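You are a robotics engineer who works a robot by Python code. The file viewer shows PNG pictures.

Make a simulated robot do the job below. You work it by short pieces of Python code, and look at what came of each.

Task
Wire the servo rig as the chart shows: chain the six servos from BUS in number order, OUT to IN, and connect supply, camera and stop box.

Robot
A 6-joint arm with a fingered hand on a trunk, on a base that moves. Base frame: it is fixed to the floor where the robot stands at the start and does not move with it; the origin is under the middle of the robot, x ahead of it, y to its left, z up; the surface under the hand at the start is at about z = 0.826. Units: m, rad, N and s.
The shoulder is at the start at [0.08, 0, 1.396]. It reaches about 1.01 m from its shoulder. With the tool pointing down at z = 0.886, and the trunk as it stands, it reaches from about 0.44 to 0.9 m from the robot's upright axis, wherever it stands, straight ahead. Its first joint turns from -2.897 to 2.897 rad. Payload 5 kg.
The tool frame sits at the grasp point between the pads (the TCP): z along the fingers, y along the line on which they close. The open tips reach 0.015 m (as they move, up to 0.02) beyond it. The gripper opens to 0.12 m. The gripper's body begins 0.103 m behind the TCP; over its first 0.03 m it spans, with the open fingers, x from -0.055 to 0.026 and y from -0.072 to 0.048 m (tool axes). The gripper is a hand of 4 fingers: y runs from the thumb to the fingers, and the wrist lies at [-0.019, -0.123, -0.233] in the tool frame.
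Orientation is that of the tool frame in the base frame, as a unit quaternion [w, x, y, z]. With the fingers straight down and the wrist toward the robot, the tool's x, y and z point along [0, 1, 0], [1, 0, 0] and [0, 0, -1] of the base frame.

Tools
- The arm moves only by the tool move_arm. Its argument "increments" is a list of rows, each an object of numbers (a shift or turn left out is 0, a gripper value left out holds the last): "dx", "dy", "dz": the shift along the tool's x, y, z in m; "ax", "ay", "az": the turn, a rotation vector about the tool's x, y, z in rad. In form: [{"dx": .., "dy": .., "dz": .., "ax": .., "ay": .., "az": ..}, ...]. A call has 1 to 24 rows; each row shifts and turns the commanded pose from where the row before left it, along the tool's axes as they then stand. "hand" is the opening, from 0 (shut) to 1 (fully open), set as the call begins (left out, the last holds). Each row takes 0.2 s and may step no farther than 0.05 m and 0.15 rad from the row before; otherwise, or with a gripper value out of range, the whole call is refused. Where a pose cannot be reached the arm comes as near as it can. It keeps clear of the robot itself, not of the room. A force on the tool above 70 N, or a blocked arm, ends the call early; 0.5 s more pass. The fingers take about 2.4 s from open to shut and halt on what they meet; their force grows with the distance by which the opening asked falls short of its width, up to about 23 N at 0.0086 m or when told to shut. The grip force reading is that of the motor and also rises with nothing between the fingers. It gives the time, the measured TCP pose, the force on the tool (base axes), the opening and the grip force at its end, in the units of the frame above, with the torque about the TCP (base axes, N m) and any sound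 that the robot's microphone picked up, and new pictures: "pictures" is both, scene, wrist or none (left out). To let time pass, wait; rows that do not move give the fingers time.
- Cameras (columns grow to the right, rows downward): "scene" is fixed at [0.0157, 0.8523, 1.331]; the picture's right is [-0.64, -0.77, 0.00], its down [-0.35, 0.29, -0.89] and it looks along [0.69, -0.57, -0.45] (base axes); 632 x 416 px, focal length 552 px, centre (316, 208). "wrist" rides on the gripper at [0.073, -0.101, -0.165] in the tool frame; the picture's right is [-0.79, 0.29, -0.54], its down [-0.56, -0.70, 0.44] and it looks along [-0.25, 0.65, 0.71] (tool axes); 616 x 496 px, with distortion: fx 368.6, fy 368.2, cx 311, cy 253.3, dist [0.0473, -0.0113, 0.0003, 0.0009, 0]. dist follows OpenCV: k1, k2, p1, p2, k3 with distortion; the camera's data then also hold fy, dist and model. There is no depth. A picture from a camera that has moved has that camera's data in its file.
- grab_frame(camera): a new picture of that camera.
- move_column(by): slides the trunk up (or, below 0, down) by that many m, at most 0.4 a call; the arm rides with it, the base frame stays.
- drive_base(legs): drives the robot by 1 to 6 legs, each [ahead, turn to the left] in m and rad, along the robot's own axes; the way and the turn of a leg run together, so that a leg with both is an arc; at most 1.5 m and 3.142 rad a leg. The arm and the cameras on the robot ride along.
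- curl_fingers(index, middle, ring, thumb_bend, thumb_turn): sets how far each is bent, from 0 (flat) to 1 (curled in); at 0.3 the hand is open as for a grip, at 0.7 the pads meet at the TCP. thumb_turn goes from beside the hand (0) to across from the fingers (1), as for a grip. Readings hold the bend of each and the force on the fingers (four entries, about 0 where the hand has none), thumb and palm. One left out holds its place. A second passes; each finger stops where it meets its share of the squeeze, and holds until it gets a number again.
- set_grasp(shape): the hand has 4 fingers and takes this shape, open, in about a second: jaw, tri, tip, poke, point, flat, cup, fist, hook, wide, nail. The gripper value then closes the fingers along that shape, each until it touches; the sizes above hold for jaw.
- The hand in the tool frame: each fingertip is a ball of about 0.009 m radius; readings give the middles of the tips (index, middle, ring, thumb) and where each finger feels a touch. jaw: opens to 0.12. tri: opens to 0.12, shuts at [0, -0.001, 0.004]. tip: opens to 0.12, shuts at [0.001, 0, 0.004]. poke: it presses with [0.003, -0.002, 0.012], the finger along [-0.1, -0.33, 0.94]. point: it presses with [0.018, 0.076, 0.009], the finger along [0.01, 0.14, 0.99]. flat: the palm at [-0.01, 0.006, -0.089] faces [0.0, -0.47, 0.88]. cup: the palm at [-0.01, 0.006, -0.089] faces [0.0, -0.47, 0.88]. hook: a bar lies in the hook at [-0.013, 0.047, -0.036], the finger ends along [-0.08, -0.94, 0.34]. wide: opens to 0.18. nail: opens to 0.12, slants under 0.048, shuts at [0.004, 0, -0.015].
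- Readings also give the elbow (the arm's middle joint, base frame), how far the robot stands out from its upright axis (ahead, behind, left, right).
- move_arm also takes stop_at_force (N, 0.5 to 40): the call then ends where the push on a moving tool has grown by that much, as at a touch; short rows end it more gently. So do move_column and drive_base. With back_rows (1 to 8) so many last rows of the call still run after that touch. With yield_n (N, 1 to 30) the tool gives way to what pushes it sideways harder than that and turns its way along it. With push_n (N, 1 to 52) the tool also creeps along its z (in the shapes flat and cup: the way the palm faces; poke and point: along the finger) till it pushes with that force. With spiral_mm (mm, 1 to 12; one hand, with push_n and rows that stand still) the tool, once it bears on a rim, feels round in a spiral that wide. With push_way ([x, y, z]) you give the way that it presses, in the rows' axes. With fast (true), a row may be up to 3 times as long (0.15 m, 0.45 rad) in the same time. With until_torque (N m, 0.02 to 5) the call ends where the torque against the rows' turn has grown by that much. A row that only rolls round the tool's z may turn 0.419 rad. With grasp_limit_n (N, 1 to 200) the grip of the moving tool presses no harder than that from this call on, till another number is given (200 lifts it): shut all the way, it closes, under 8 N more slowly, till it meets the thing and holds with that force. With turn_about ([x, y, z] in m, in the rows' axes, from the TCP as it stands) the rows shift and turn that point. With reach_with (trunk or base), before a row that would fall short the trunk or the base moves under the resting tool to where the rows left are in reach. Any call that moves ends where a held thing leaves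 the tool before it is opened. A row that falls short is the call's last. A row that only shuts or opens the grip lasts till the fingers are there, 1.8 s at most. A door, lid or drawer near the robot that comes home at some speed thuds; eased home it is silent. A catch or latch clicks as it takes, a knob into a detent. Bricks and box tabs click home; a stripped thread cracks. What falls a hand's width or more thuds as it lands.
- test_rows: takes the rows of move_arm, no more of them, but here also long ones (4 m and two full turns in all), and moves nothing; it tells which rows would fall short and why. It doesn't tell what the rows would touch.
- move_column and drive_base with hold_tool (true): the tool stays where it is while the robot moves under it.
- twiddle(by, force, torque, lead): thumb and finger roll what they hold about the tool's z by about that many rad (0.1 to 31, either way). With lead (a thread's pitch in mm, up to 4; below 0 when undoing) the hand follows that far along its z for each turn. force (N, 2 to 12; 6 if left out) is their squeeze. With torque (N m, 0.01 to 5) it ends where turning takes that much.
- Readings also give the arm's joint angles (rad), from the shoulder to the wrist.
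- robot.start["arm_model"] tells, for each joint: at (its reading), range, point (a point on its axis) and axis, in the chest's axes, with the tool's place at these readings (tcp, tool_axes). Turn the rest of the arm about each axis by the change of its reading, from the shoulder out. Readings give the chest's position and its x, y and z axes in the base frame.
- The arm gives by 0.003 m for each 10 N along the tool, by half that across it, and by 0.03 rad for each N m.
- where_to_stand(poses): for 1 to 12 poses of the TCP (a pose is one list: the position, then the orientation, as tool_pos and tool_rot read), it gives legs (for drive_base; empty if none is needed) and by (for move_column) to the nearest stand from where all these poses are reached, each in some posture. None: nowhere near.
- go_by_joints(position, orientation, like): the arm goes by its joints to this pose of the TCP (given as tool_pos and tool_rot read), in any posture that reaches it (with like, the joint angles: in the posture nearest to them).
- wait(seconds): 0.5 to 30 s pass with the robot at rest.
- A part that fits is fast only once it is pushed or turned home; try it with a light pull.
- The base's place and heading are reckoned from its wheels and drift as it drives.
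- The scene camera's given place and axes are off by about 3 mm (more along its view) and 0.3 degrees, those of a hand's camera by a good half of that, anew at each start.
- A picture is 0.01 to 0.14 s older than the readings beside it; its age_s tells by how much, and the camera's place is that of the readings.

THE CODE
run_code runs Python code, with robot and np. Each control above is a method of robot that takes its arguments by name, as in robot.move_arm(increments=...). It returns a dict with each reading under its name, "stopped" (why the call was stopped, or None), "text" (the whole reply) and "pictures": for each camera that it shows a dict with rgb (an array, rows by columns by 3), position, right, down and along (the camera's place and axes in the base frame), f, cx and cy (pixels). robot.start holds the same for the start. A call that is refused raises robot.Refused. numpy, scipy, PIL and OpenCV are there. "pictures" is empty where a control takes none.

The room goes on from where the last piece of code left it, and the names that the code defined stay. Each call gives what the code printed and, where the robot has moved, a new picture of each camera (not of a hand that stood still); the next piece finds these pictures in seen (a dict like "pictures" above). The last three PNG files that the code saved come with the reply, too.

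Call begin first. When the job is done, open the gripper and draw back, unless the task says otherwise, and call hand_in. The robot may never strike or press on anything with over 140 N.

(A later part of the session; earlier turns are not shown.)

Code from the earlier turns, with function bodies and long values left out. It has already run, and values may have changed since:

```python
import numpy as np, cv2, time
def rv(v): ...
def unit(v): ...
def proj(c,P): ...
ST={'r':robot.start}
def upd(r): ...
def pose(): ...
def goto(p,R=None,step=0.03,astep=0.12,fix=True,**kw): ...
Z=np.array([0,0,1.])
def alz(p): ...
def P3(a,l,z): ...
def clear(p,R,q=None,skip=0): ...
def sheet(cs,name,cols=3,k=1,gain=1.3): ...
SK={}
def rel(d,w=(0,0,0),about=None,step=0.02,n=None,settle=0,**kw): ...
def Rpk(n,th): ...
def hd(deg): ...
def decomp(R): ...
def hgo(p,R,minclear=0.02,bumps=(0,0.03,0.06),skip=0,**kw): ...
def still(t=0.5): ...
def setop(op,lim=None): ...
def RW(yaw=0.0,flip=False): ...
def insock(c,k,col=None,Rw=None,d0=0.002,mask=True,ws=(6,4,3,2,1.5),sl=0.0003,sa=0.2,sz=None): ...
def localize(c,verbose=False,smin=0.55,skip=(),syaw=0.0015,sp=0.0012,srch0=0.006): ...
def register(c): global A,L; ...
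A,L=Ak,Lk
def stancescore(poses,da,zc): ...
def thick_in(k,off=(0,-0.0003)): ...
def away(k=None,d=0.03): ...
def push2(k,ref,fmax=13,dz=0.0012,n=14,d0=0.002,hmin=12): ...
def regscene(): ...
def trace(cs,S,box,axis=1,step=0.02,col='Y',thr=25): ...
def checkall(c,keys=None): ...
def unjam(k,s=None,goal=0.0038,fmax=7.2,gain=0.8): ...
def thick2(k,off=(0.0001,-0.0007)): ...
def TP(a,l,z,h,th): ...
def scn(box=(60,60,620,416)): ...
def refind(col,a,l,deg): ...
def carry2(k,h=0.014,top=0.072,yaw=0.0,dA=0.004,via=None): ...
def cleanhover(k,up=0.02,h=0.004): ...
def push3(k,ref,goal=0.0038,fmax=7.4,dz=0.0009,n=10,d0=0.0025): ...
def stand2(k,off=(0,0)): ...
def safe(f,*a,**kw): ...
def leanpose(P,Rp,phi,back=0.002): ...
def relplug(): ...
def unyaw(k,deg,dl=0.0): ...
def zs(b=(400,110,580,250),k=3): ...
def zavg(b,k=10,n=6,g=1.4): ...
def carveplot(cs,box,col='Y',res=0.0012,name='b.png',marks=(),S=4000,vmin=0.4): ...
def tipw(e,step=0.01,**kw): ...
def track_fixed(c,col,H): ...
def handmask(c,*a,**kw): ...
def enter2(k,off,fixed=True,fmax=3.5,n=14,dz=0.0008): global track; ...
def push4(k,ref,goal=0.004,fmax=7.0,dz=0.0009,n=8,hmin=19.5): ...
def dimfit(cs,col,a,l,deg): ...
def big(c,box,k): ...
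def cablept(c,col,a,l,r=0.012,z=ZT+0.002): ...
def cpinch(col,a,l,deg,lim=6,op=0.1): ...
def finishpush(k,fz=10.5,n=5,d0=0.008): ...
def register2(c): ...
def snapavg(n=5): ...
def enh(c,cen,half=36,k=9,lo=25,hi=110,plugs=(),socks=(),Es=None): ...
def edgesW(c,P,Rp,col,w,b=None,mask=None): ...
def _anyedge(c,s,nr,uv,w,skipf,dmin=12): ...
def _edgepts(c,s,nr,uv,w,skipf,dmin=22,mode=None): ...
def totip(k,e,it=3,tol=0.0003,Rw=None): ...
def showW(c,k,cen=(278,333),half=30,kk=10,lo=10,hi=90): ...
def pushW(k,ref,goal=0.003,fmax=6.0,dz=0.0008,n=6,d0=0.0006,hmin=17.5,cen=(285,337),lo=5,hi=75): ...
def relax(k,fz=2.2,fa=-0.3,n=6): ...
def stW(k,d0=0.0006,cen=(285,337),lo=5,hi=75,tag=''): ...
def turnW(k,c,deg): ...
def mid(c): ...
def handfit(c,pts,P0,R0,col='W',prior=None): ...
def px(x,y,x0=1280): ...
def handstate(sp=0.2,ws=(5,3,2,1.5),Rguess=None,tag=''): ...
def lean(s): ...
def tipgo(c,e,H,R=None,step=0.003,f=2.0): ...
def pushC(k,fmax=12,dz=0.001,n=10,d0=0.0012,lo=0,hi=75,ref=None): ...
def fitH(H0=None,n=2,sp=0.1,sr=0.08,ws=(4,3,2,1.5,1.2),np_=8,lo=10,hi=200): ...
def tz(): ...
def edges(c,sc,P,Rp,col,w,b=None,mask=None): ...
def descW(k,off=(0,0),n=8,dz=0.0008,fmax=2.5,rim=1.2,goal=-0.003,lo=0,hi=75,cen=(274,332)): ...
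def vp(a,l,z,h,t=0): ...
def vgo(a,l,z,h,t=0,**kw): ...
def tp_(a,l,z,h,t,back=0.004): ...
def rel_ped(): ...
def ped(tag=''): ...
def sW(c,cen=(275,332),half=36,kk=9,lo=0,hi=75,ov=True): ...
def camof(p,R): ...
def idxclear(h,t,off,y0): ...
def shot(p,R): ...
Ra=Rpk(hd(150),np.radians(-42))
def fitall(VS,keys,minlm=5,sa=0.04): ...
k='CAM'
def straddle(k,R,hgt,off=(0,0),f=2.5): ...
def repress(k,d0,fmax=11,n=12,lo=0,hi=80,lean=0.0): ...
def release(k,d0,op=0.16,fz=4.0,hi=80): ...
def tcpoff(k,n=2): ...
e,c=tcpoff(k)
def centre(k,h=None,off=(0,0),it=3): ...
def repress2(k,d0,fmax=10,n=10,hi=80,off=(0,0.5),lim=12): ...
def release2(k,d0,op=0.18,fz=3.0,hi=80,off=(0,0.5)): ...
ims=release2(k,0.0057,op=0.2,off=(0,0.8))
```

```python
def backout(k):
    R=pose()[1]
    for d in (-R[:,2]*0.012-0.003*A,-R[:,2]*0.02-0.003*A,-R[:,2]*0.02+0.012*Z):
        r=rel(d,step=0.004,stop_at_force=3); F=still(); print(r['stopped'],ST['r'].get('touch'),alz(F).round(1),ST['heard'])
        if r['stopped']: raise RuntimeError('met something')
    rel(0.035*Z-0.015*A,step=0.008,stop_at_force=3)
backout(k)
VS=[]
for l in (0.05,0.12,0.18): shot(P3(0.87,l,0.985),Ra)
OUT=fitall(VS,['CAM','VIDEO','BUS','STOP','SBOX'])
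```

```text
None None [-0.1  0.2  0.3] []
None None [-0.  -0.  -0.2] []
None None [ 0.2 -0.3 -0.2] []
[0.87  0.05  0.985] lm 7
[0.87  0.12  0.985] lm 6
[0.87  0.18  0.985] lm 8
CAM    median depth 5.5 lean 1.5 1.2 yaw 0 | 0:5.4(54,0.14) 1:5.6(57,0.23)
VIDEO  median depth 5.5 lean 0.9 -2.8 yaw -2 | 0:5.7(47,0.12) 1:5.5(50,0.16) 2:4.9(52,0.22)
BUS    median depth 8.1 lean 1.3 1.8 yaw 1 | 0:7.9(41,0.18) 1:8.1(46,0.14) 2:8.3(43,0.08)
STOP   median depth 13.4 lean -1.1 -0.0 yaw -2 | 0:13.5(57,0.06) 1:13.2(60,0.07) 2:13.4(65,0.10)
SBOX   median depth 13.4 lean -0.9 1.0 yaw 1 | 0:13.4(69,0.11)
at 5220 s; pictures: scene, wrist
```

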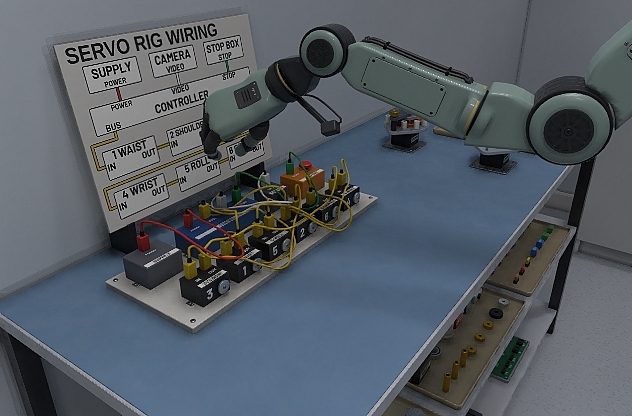

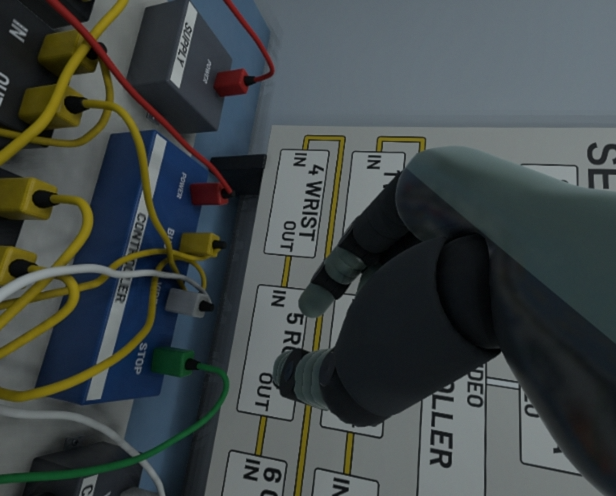

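```python
f=unit([-0.1,-0.33,0.94]); R0=Rpk(hd(100),0); w=np.cross(R0@f,-Z); Rp_=rv(unit(w)*np.arcsin(np.linalg.norm(w)))@R0; print(Rp_@f,decomp(Rp_))
TIP=np.array([0.003,-0.002,0.012])
for kk in ('BUS','VIDEO'):
    g=SK[kk][1]+0.03*Z-Rp_@TIP; print(kk,[round(float(stancescore([(g,Rp_),(g+0.08*Z,Rp_)],0,zc)),2) for zc in (1.36,1.40,1.44,1.48)],clear(g,Rp_,None,6))
hgo(P3(0.80,0.21,1.03),Rp_); r=upd(robot.set_grasp(shape='poke')); still(); print(ST['r']['text'])
```

```text
[ 0. -0. -1.] (np.float64(98.96959701450731), np.float64(0.11220566357765928), array([-0.3339, -0.0062, -0.0366]))
BUS [0.74, 0.98, 0.86, 0.7] (0.05021163710190592, (4, 6))
VIDEO [0.69, 0.99, 0.91, 0.76] (0.05021163710190592, (4, 6))
time: 5224.8
tool_pos: [0.7062, 0.4315, 1.0306]
tool_rot: [0.045, 0.516, 0.838, 0.17]
contact_force: [0.7, 0.0, 0.1]
mean force: [-0.16, -0.13, 0.03]
moment: [0.02, 0.01, 0.0]
gripper_width: 0.0001
gripper_force: 0.1
shape: poke
bend: [0.7, 0.93, 0.95, 1.0, 1.0]
finger forces: [0.0, 0.0, 0.1, 0.0, 0.0, 0.1]
fingertips: [[0.0039, 0.0031, 0.0036], [-0.0126, -0.0043, -0.0556], [-0.0331, -0.0094, -0.0653], [0.0081, -0.0043, -0.0478]]
joint angles: [-0.269, 0.394, 0.0, 1.688, -0.012, -1.094, 0.134]
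elbow: [0.2867, 0.1376, 1.0735]
trunk travel left (down, up): [-0.714, 0.126]
robot x, y, heading: [0.0482, 0.014, 0.295]
stands out: [0.796, 0.296, 0.338, 0.338]
chest position: [0.0464, 0.012, 1.4344]
chest axes: [[0.9564, 0.2919, 0.0], [-0.2919, 0.9564, 0.0], [0.0, 0.0, 1.0]]
at 5225 s; pictures: scene, wrist
```

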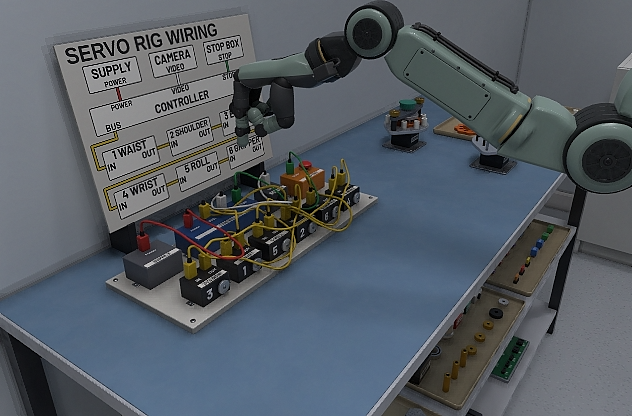

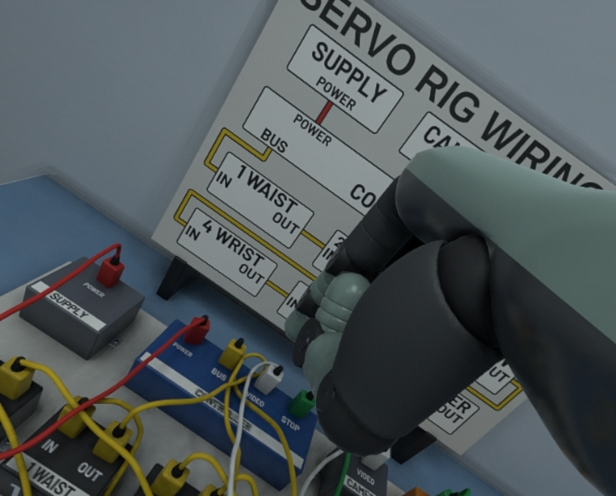

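```python
k='BUS'; ST['col']='Y'; ST['Rw']=RW(0); IB=np.array([0.0039,0.0031,0.0036])
def balloff(k,n=2):
    c,li=localize(snapavg(n),skip=(k,)); b=np.array(ST['r']['fingertips'][0]); return alz(c['tool'][0]+c['tool'][1]@b-SK[k][1])*1000,c,li['n']
def ballto(k,t,it=3,f=2):
    for i in range(it):
        e,c,nl=balloff(k); d=np.array(t)-e
        if i and np.abs(d).max()<0.6: break
        r=rel(P3(*d)*0.001*(1 if i==0 else 0.9),step=0.006,settle=2,stop_at_force=f)
        if r['stopped']: break
    still(); e,c,nl=balloff(k,4); print('ball',e.round(1),'lm',nl,ST['r'].get('touch')); return e,c
hgo(SK[k][1]+0.09*Z-Rp_@IB,Rp_); still(); register(snapavg(2))
e,c=ballto(k,(0.6,0.9,52))
cen=proj(c,SK[k][1]+0.025*Z); print(cen)
sheet([enh(c,cen,half=50,k=7,lo=0,hi=150,socks=[k]),zs((170,150,270,240),7)],'a.png',2)
```

```text
loc [ 1.4 -2.1 -1.1] rot [-0.1 -0.  -0.2] sd [0.24 0.14 0.32] n 4 med err 0.08 max 0.11
ball [ 0.1  1.1 52.4] lm 6 None
[278.0103 354.1372]
at 5229 s; pictures: scene, wrist, a.png
```

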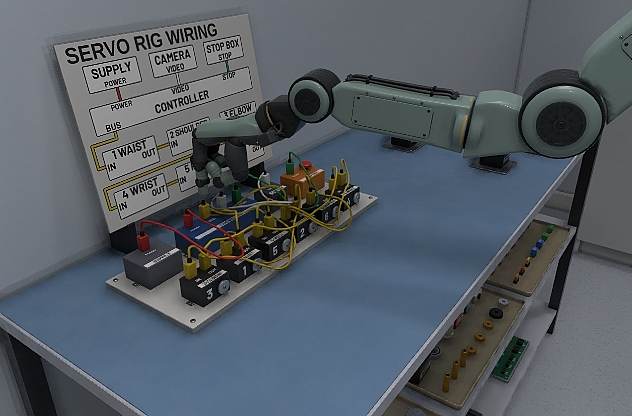

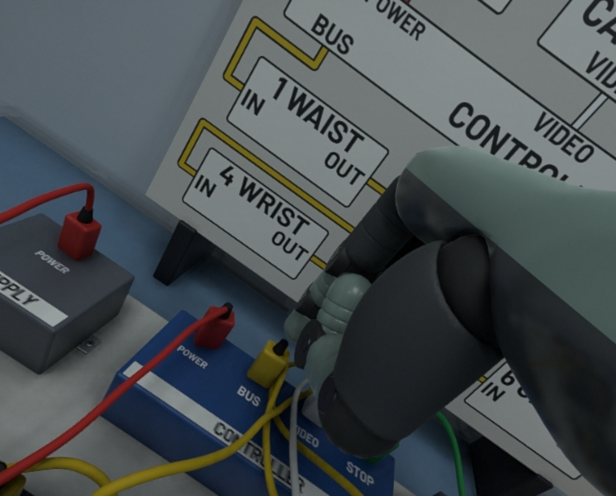

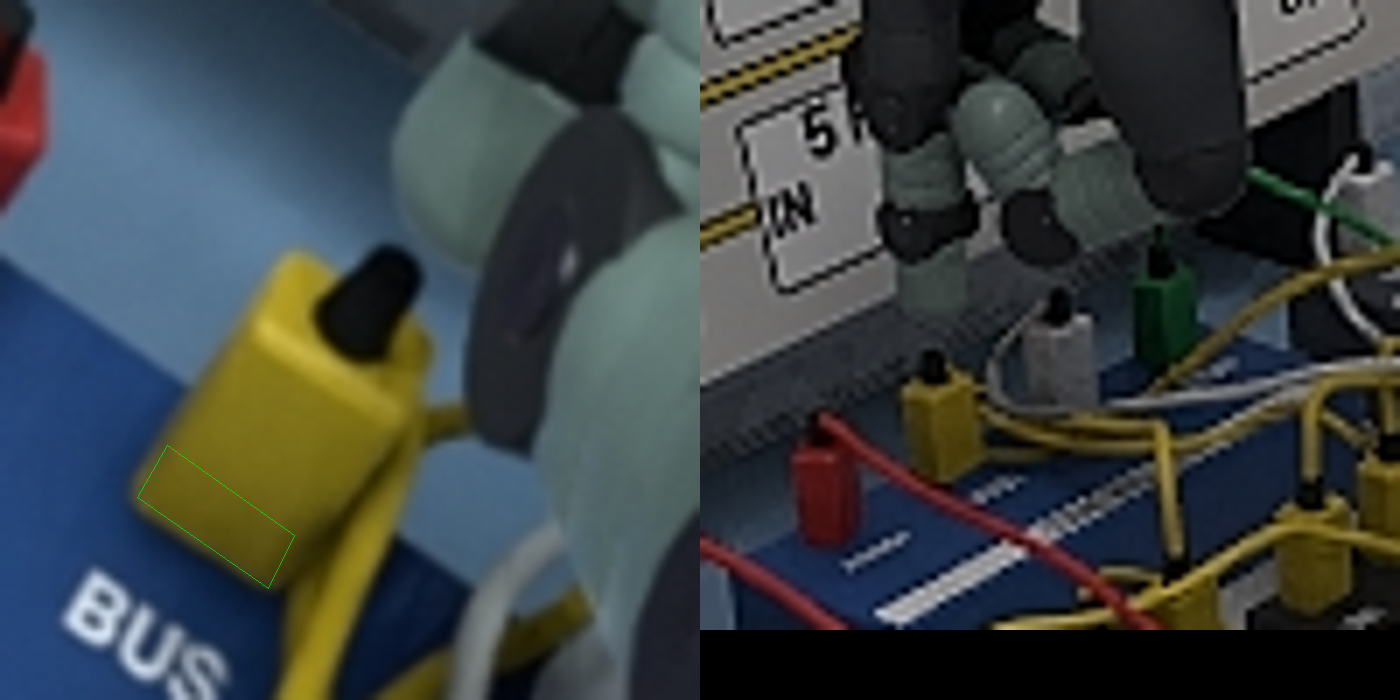

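```python
def pk(k,d0,tag='',hi=150):
    F=alz(still()); r=ST['r']; e,c,nl=balloff(k,5); P,Rp,info=insock(c,k,d0=d0,sa=0.04,sz=0.04,ws=(3,2,1.5)); x=info['x']
    print(tag,'ball',e.round(1),'F',F.round(1),'touch',(r.get('touch') or [None])[0],'ff',r['finger forces'],'depth %.1f lean %.1f %.1f n %d lm %d'%(x[0]*1000,np.degrees(x[4]),-np.degrees(x[3]),info['n'],nl),ST['heard'])
    return F,e,enh(c,proj(c,SK[k][1]+0.02*Z),half=36,k=6,lo=0,hi=hi,plugs=[(P,Rp,ST['col'])])
ST['heard']=[]; ims=[]; F,e,im=pk(k,0.0083); ims.append(im)
ballto(k,(0.6,0.9,48))
for i in range(14):
    e,c,nl=balloff(k); lat=np.clip((np.array([0.6,0.9])-e[:2])*0.0006,-0.0006,0.0006)
    rel(P3(lat[0],lat[1],-0.0012),n=2,settle=1); F=alz(still()); print(e.round(1),F.round(1))
    if F[2]>1.0: break
F,e,im=pk(k,0.0083); ims.append(im); sheet(ims+[zs((180,165,240,225),7)],'a.png',3)
```

```text
ball [ 0.1  1.1 52.4] F [-0.3  0.4  0.1] touch None ff [0.1, 0.0, 0.0, 0.0, 0.0, 0.0] depth 8.2 lean 0.6 2.8 n 49 lm 6 []
ball [ 0.   1.1 47.7] lm 6 None
[ 0.   1.1 47.7] [-0.4  0.2  0.2]
[ 0.9  1.8 47.5] [ 0.4 -0.1 -0.5]
[ 1.7  1.1 46.2] [ 0.  -0.2 -0.1]
[ 0.3  1.7 44.9] [0.2 0.1 0.2]
[ 0.5  1.8 43.1] [-0.1  0.2  1.4]
 ball [-1.5  0.7 41.3] F [-0.1 -0.3  1.3] touch [0.0029, -0.0024, 0.0109] ff [0.8, 0.1, 0.1, 0.1, 0.0, 0.0] depth 8.4 lean -1.0 1.4 n 44 lm 5 []
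at 5238 s; pictures: scene, wrist, a.png
```

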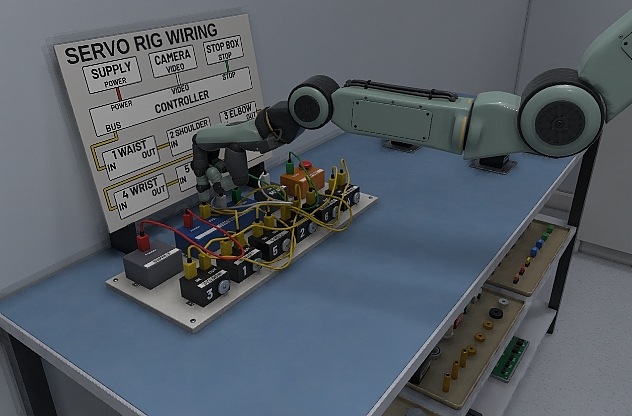

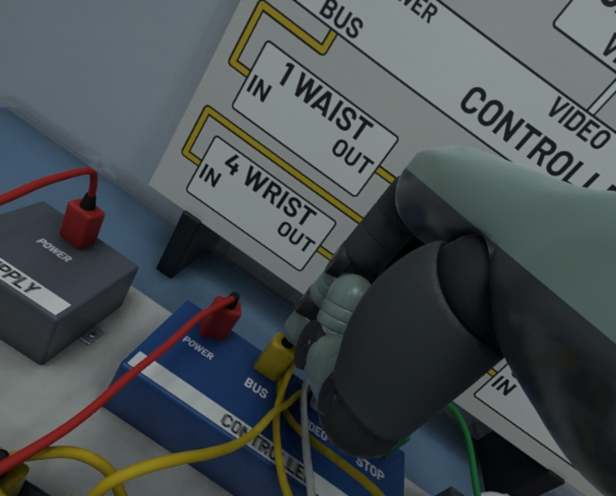

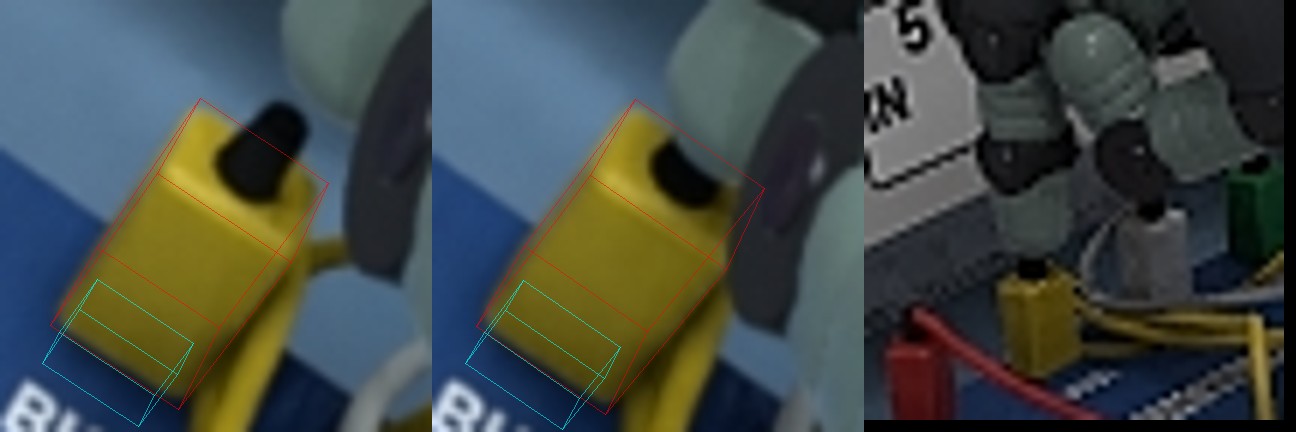

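```python
def pokepress(k,d0,tgt=(0,0.4),fmax=9,n=14):
    ims=[]; F,e,im=pk(k,d0)
    for i in range(n):
        lat=np.clip((np.array(tgt)-e[:2])*0.0004,-0.0005,0.0005); rel(P3(lat[0],lat[1],-0.001),n=2,settle=1); F,e,im=pk(k,d0); ims.append(im)
        if F[2]>fmax or np.hypot(*F[:2])>2.5 or np.hypot(*(e[:2]-tgt))>3.5: break
    return ims
ims=pokepress(k,0.0087,n=10); sheet(ims[-8:],'a.png',4)
```

```text
ball [-2.2  0.9 41.6] F [0.1 0.  1. ] touch [0.0031, -0.0021, 0.0107] ff [0.9, 0.0, 0.0, 0.0, 0.1, 0.0] depth 8.4 lean -1.0 1.5 n 46 lm 5 []
 ball [-0.3 -0.1 41.5] F [-0.6 -0.1  1.5] touch [0.0028, -0.0021, 0.0108] ff [1.5, 0.0, 0.1, 0.0, 0.0, 0.0] depth 8.3 lean -1.0 0.6 n 49 lm 5 []
 ball [ 0.2  0.4 41.1] F [-0.2  0.1  2.3] touch [0.0027, -0.001, 0.0117] ff [1.8, 0.0, 0.1, 0.1, 0.0, 0.0] depth 8.2 lean 0.1 0.9 n 47 lm 5 []
 ball [-0.1  0.4 40.7] F [-0.5  0.2  3.3] touch [0.0032, -0.0018, 0.0103] ff [3.1, 0.0, 0.0, 0.0, 0.0, 0.0] depth 8.4 lean -0.6 0.8 n 45 lm 5 []
 ball [ 0.2  0.  40.6] F [-0.2 -0.   3.9] touch [0.0033, -0.0012, 0.0099] ff [3.5, 0.1, 0.0, 0.1, 0.0, 0.0] depth 8.3 lean -0.6 0.4 n 46 lm 5 []
 ball [-1.7  0.6 40.1] F [-0.1 -0.2  6. ] touch [0.0029, -0.0016, 0.0102] ff [5.1, 0.1, 0.0, 0.1, 0.1, 0.1] depth 8.9 lean -0.3 0.2 n 44 lm 5 []
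 ball [-0.5  1.1 39.9] F [-0.3 -0.2  6.7] touch [0.0033, -0.0023, 0.0092] ff [6.1, 0.0, 0.0, 0.0, 0.0, 0.0] depth 8.8 lean 0.2 0.7 n 42 lm 5 []
 ball [-0.6  0.7 39. ] F [0.  0.3 6.6] touch [0.0028, -0.0028, 0.0095] ff [5.4, 0.1, 0.0, 0.0, 0.0, 0.0] depth 9.2 lean -0.1 0.2 n 43 lm 5 []
 ball [-6.4 -0.6 40.1] F [3.  0.5 7.9] touch [0.0038, -0.0065, 0.0093] ff [8.5, 0.0, 0.0, 0.1, 0.1, 0.0] depth 10.4 lean -1.7 -1.6 n 46 lm 5 []
at 5249 s; pictures: scene, wrist, a.png
```

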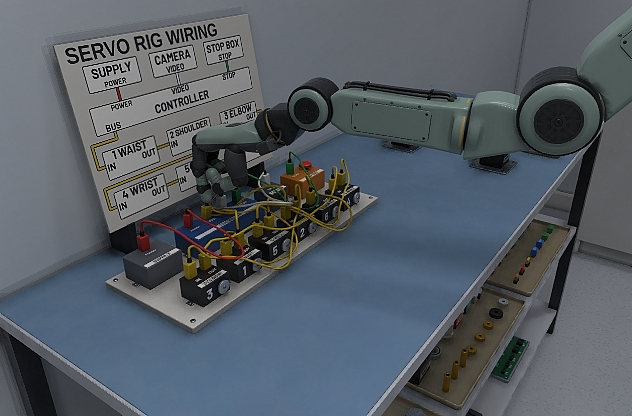

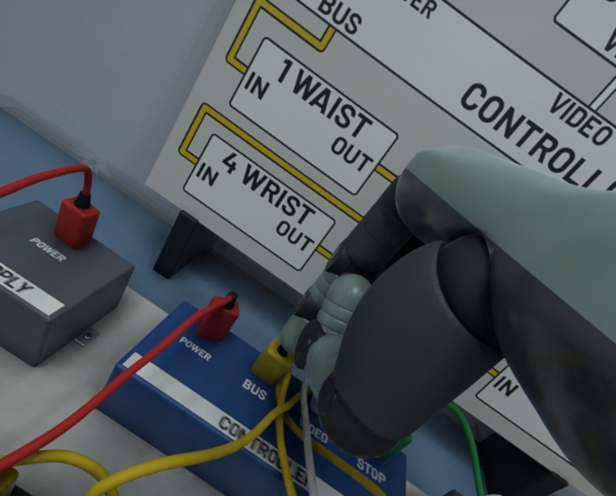

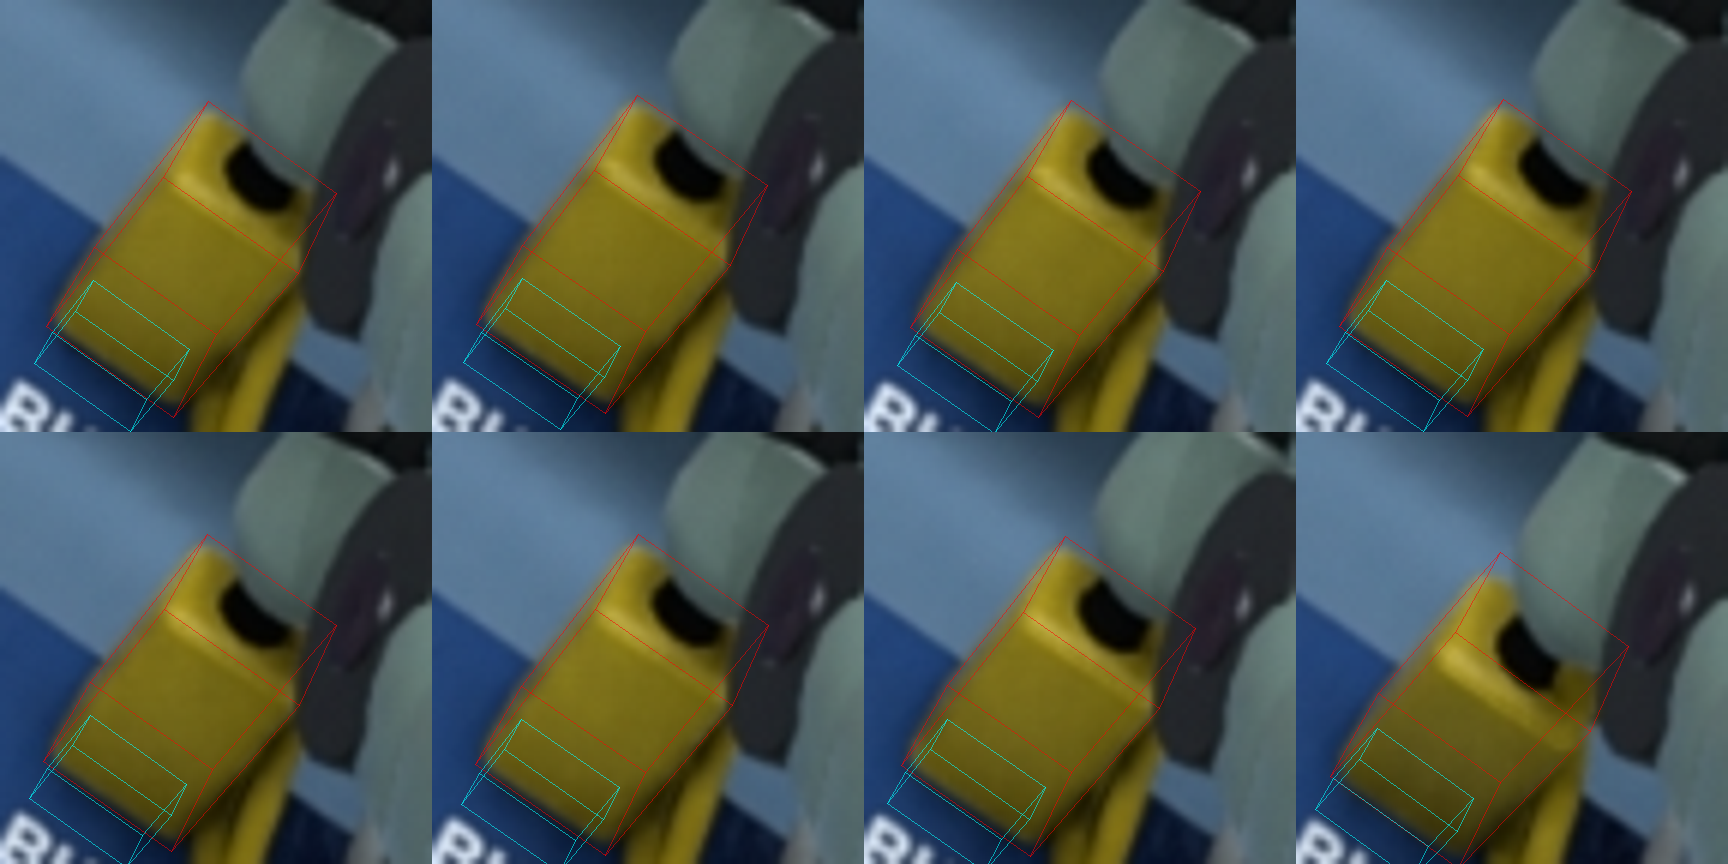

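```python
ims=[]
for i in range(7):
    e,c,nl=balloff(k); F=alz(still())
    if abs(e[0])<1.0 and abs(F[0])<0.8 and F[2]<6: break
    rel(P3(np.clip(-e[0]*0.0004,-0.002,0.002),np.clip(-e[1]*0.0003,-0.0005,0.0005),0.001 if F[2]>5 else 0),n=2,settle=1); F,e,im=pk(k,0.009); ims.append(im)
print(ST['r']['fingertips'][0])
sheet(ims[-8:],'a.png',4)
```

```text
ball [-5.1 -1.1 40.7] F [2.3 1.  6.4] touch [0.0042, -0.0089, 0.0084] ff [7.9, 0.0, 0.0, 0.0, 0.0, 0.0] depth 10.2 lean -2.6 -2.2 n 48 lm 5 []
 ball [-5.  -1.7 39.7] F [1.4 0.5 5.3] touch [0.0051, -0.0105, 0.0069] ff [4.8, 0.1, 0.0, 0.1, 0.0, 0.0] depth 9.8 lean -2.1 -2.0 n 46 lm 5 []
 ball [-2.  -0.8 40.4] F [0.2 0.1 5.1] touch [0.0045, -0.0094, 0.0075] ff [4.2, 0.0, 0.0, 0.1, 0.1, 0.0] depth 9.1 lean -1.4 -1.5 n 47 lm 4 []
 ball [-3.2 -0.7 41.4] F [-0.2  0.   4. ] touch [0.005, -0.0103, 0.0077] ff [3.6, 0.1, 0.0, 0.1, 0.0, 0.0] depth 9.1 lean -3.1 -1.2 n 49 lm 4 []
 ball [-1.1 -0.5 40.8] F [-0.2 -0.1  5. ] touch [0.0039, -0.0095, 0.0075] ff [3.9, 0.0, 0.0, 0.1, 0.1, 0.0] depth 8.4 lean 0.2 0.7 n 45 lm 4 []
 ball [-0.7 -0.3 40.2] F [-0.3 -0.5  5.5] touch [0.0049, -0.01, 0.0056] ff [5.0, 0.1, 0.1, 0.0, 0.1, 0.0] depth 9.0 lean -1.4 -0.0 n 46 lm 4 []
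[0.005, -0.0083, -0.0007]
at 5261 s; pictures: scene, wrist, a.png
```

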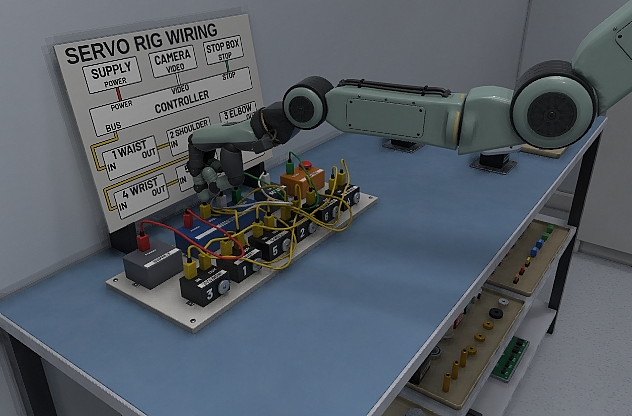

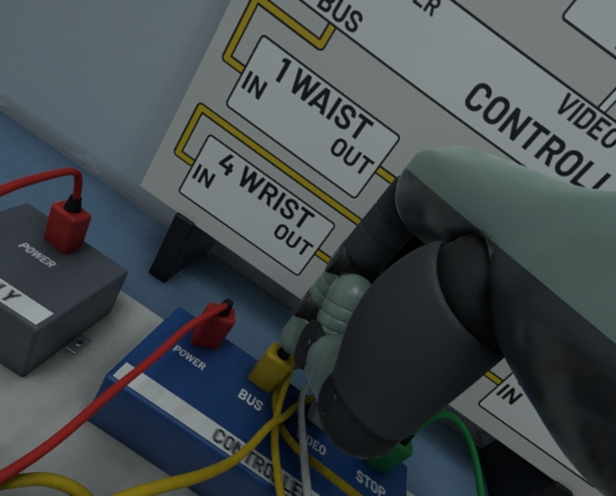

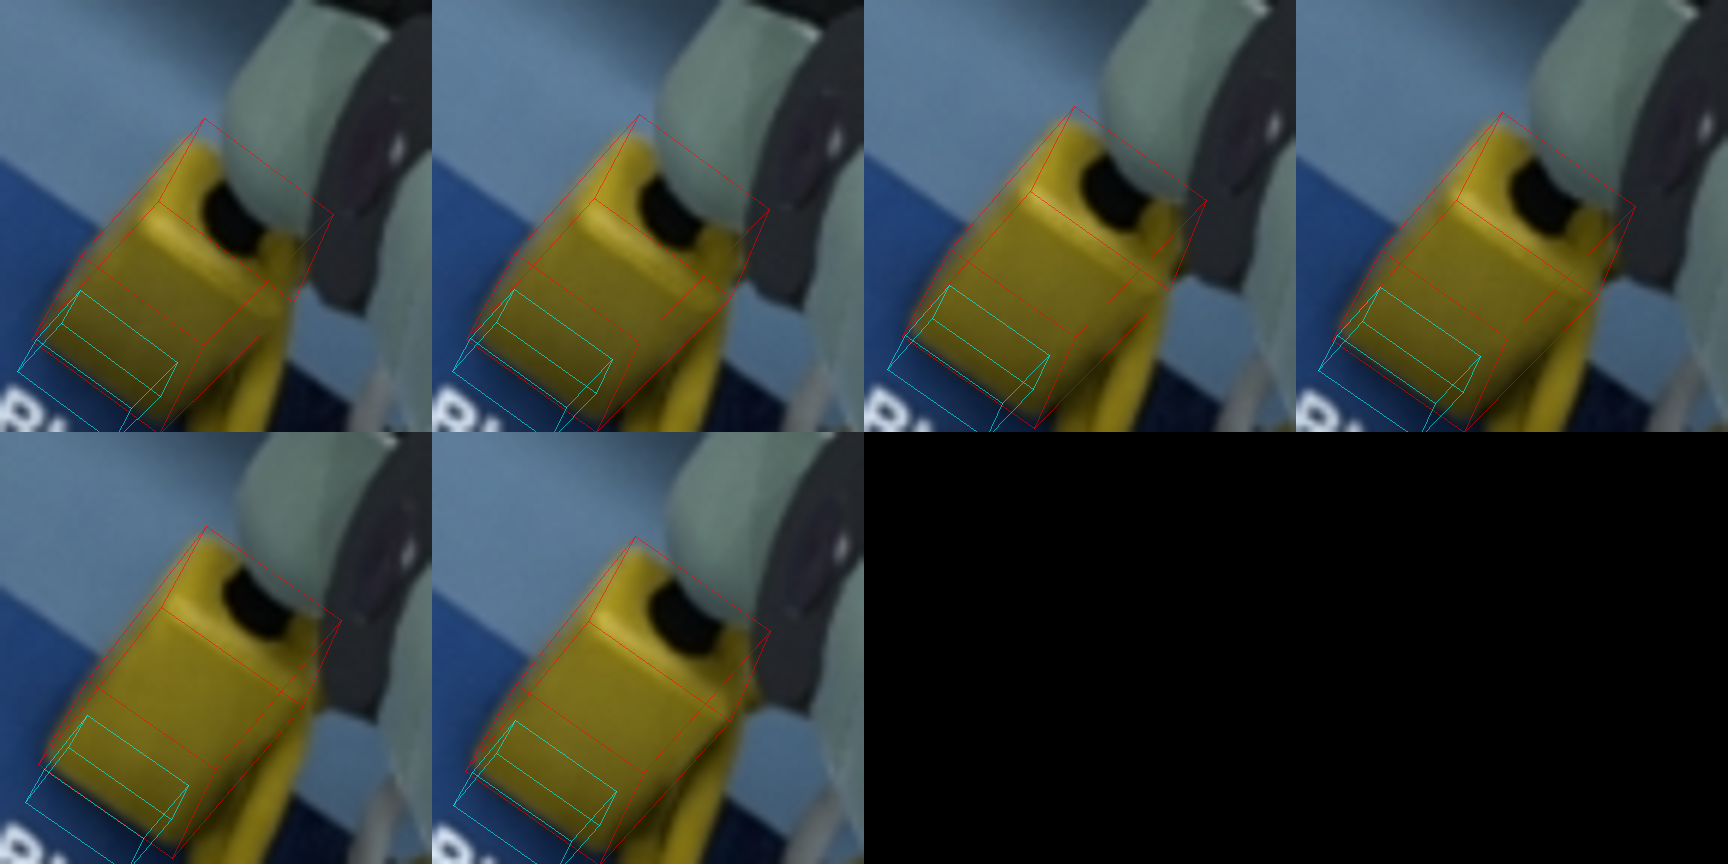

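```python
def pokeoff(k,d0,tgt=(0,0.3)):
    ims=[]
    for i in range(12):
        e,c,nl=balloff(k); F=alz(still())
        if F[2]<0.5: break
        lat=np.clip((np.array(tgt)-e[:2])*0.0006,-0.002,0.002)
        rel(P3(lat[0],lat[1],0.0012),n=2,settle=1); F,e,im=pk(k,d0); ims.append(im)
    rel(0.015*Z,step=0.005,settle=1); F,e,im=pk(k,d0,'off'); return ims+[im]
ims=pokeoff(k,0.009); sheet(ims[-8:],'a.png',4)
```

```text
ball [-0.1 -0.  40.9] F [-0.1 -0.9  2.8] touch [0.0043, -0.0087, 0.0069] ff [2.3, 0.0, 0.0, 0.0, 0.0, 0.0] depth 8.9 lean -1.3 0.4 n 46 lm 4 []
 ball [-0.7  0.4 40.6] F [-0.3 -0.5  0.8] touch [0.0045, -0.011, 0.0067] ff [1.1, 0.0, 0.1, 0.1, 0.0, 0.0] depth 9.0 lean -2.0 0.1 n 46 lm 4 []
 ball [10.   1.8 40.5] F [-0.  -0.1  0.2] touch None ff [0.0, 0.1, 0.0, 0.0, 0.0, 0.0] depth 9.0 lean -1.3 0.1 n 47 lm 4 []
off ball [10.2  2.  54.3] F [ 0.3  0.  -0.4] touch None ff [0.0, 0.0, 0.0, 0.0, 0.0, 0.1] depth 9.0 lean -1.0 -0.1 n 49 lm 4 []
at 5269 s; pictures: scene, wrist, a.png
```

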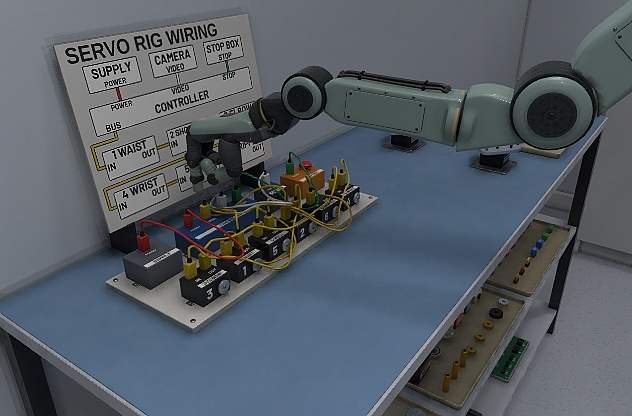

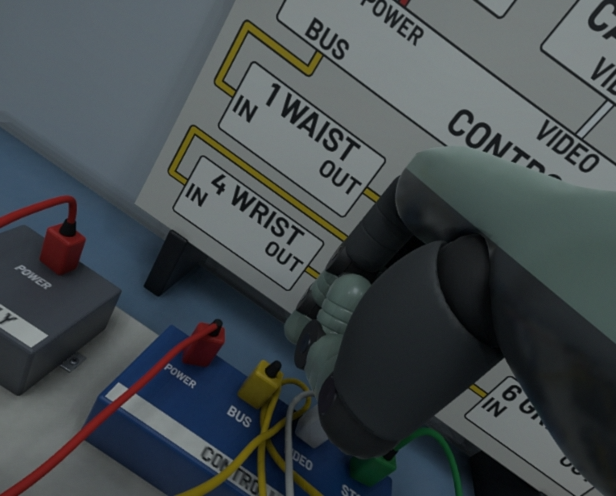

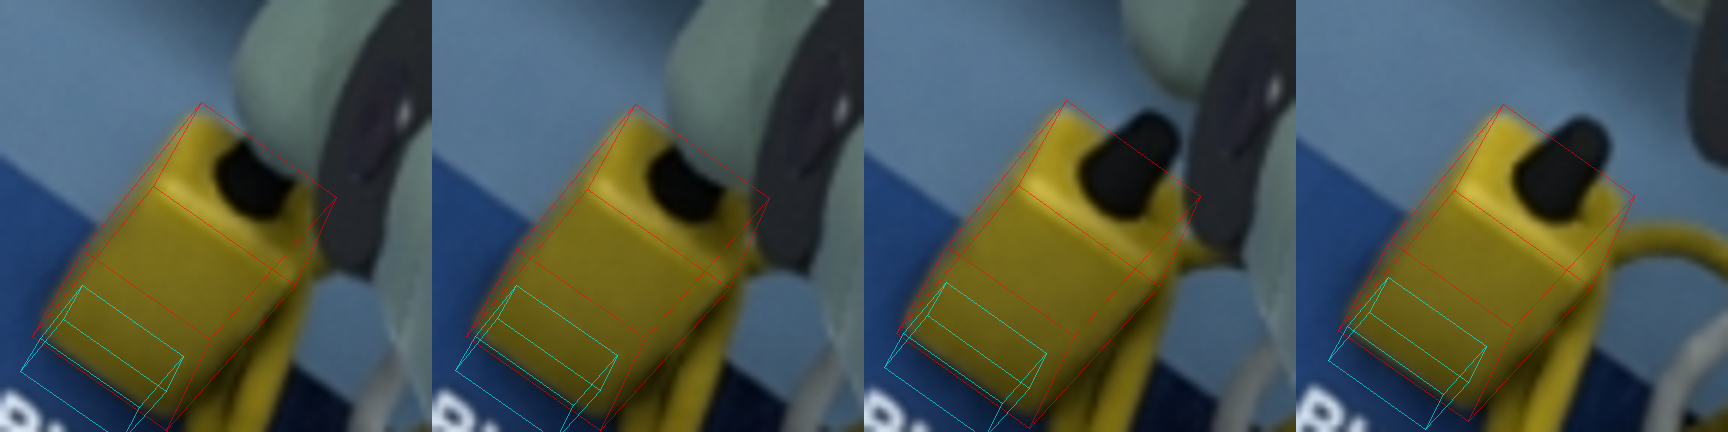

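```python
k='VIDEO'; ST['col']='W'; ST['Rw']=RW(0)
f=unit([-0.1,-0.45,0.89]); w=np.cross(R0@f,-Z); Rq=rv(unit(w)*np.arcsin(np.linalg.norm(w)))@R0
g=SK[k][1]+0.062*Z-Rq@IB; print(clear(g-0.02*Z,Rq,None,6),alz(camof(g-0.02*Z,Rq)))
rel(0.012*Z,step=0.006); goto(g+0.006*Z,Rq,step=0.008,stop_at_force=3); still(); register(snapavg(2))
e,c=ballto(k,(0.3,-1.0,50)); ST['heard']=[]
F,e,im=pk(k,0.0052)
sheet([im,enh(c,proj(c,SK[k][1]+0.02*Z),half=36,k=6,lo=0,hi=150),zs((190,155,260,225),6)],'a.png',3)
```

```text
(0.045788388657671666, (4, 6)) [0.7125 0.2132 1.0236]
loc [ 0.6 -0.9 -0.3] rot [ 0.   0.  -1.9] sd [0.28 0.16 0.33] n 4 med err 0.02 max 0.06
ball [ 0.7 -0.6 50.3] lm 3 None
 ball [ 0.7 -0.6 50.3] F [ 0.   0.2 -0.2] touch None ff [0.0, 0.0, 0.0, 0.0, 0.1, 0.0] depth 5.3 lean 0.5 -4.1 n 63 lm 3 []
at 5276 s; pictures: scene, wrist, a.png
```

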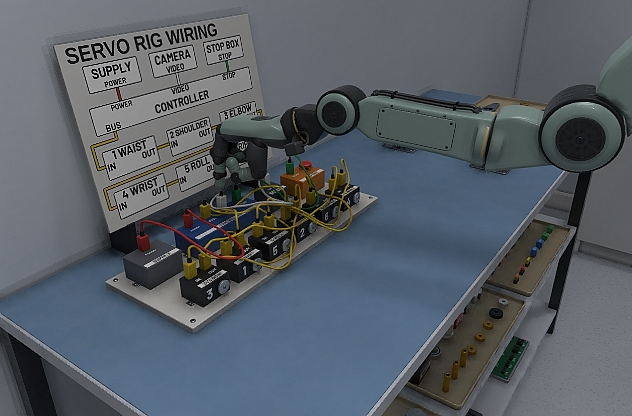

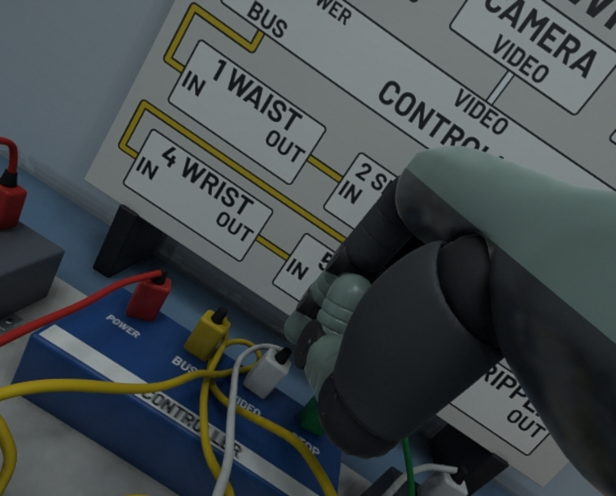

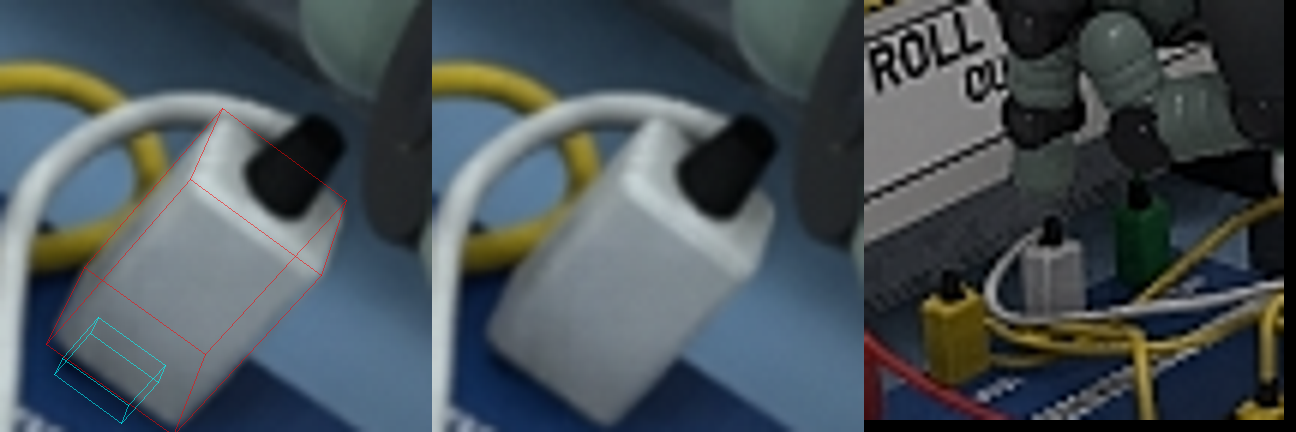

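```python
ballto(k,(0.4,-2.0,46.5)); ims=[]
for i in range(10):
    e,c,nl=balloff(k); lat=np.clip((np.array([0.4,-2.0])-e[:2])*0.0006,-0.0006,0.0006)
    rel(P3(lat[0],lat[1],-0.001),n=2,settle=1); F=alz(still()); print(e.round(1),F.round(1))
    if F[2]>1.0: break
ims=pokepress(k,0.0055,tgt=(0.3,0.0),fmax=5.6,n=8); sheet(ims[-8:],'a.png',4); print(ST['r']['fingertips'][0])
```

```text
ball [ 0.7 -2.  46.9] lm 3 None
[ 0.7 -2.  46.9] [-0.3  0.2  0.2]
[-0.  -2.6 46.8] [0.1 0.1 0.1]
[ 1.  -1.8 45.2] [ 0.1  0.  -0.1]
[ 0.6 -1.8 44.5] [ 0.2  0.3 -0. ]
[ 0.3 -2.3 42.9] [-0.6 -0.1  0.2]
[ 0.5 -2.2 41.9] [-0.6 -0.4  0. ]
[ 0.5 -2.2 41.9] [ 0.  -0.1  1.3]
 ball [-1.3 -1.4 41. ] F [-0.6  0.1  1.6] touch [0.0037, -0.0034, 0.0109] ff [1.1, 0.0, 0.0, 0.1, 0.0, 0.0] depth 5.2 lean 2.6 -3.3 n 63 lm 3 []
 ball [ 0.1 -1.  40.1] F [-0.3  0.1  3.3] touch [0.0039, -0.0029, 0.0099] ff [2.8, 0.0, 0.0, 0.1, 0.0, 0.0] depth 5.4 lean 1.6 -1.0 n 63 lm 3 []
 ball [ 1.4 -1.2 41.1] F [-0.6  0.1  3. ] touch [0.0027, -0.0013, 0.0098] ff [2.2, 0.0, 0.0, 0.0, 0.0, 0.0] depth 5.6 lean 2.0 -2.6 n 63 lm 3 []
 ball [-0.1 -1.  40.2] F [-0.2  0.1  5.1] touch [0.0029, -0.0014, 0.0102] ff [4.5, 0.0, 0.1, 0.0, 0.1, 0.1] depth 5.9 lean -0.5 -1.3 n 64 lm 3 []
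 ball [ 0.1 -0.6 41. ] F [-0.7  0.7  5.8] touch [0.003, -0.0023, 0.01] ff [5.2, 0.0, 0.0, 0.0, 0.0, 0.1] depth 5.8 lean 0.9 0.1 n 63 lm 3 []
[0.0039, 0.0019, 0.0034]
at 5293 s; pictures: scene, wrist, a.png
```

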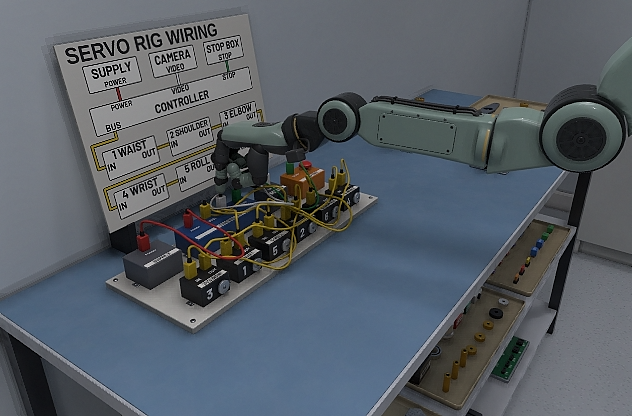

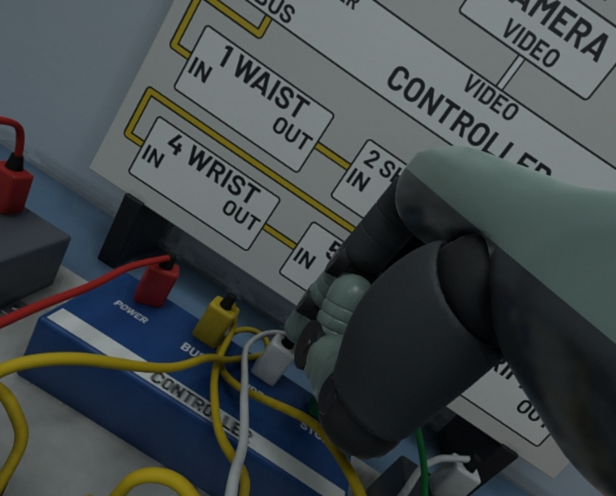

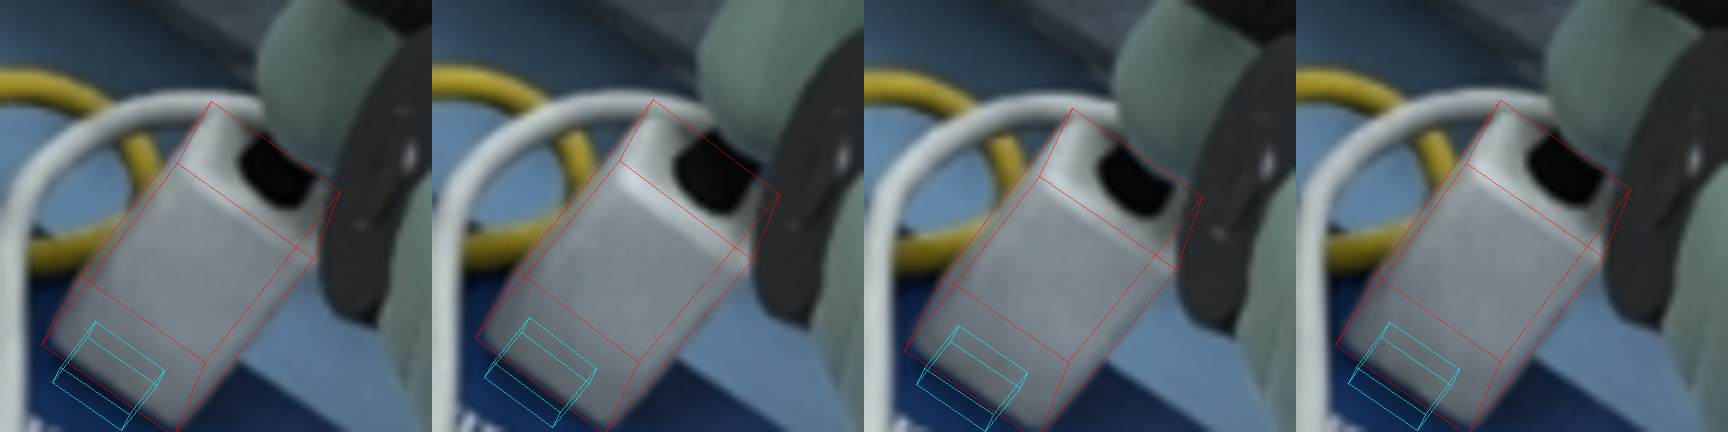

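```python
ims=pokeoff(k,0.0057,tgt=(0.1,-0.4)); still(5); F,e,im=pk(k,0.0057,'5 s later'); sheet(ims[-7:]+[im],'a.png',4)
```

```text
ball [-0.3 -0.7 40. ] F [-0.  -0.3  4.9] touch [0.0032, -0.0037, 0.0091] ff [4.3, 0.0, 0.0, 0.1, 0.0, 0.1] depth 5.8 lean -0.9 -1.4 n 60 lm 3 []
 ball [-0.6 -0.8 42.2] F [-0.3  0.3  3.3] touch [0.0038, -0.0041, 0.0101] ff [2.4, 0.0, 0.1, 0.1, 0.0, 0.0] depth 5.9 lean -0.7 -1.4 n 64 lm 3 []
 ball [ 1.4  1.1 40.3] F [-0.9  0.7  2.4] touch [0.0029, -0.0017, 0.0106] ff [1.8, 0.0, 0.0, 0.0, 0.1, 0.0] depth 5.4 lean 0.0 -0.1 n 60 lm 3 []
 ball [-2.4 -1.4 41.8] F [0.2 0.1 0.9] touch [0.0028, -0.0042, 0.0102] ff [0.6, 0.1, 0.0, 0.0, 0.0, 0.0] depth 6.4 lean 0.5 -1.2 n 63 lm 3 []
 ball [ 2.1 -0.8 41.6] F [0.2 0.3 0.1] touch None ff [0.0, 0.0, 0.1, 0.0, 0.0, 0.0] depth 5.7 lean -0.2 -0.7 n 65 lm 3 []
off ball [ 1.5 -0.8 56.5] F [0.  0.3 0.3] touch None ff [0.0, 0.1, 0.0, 0.0, 0.1, 0.0] depth 6.0 lean 1.0 -0.2 n 63 lm 5 []
5 s later ball [ 1.5 -0.8 56.5] F [0.  0.  0.4] touch None ff [0.0, 0.1, 0.1, 0.1, 0.0, 0.0] depth 5.9 lean 1.1 -0.1 n 63 lm 5 []
at 5310 s; pictures: scene, wrist, a.png
```

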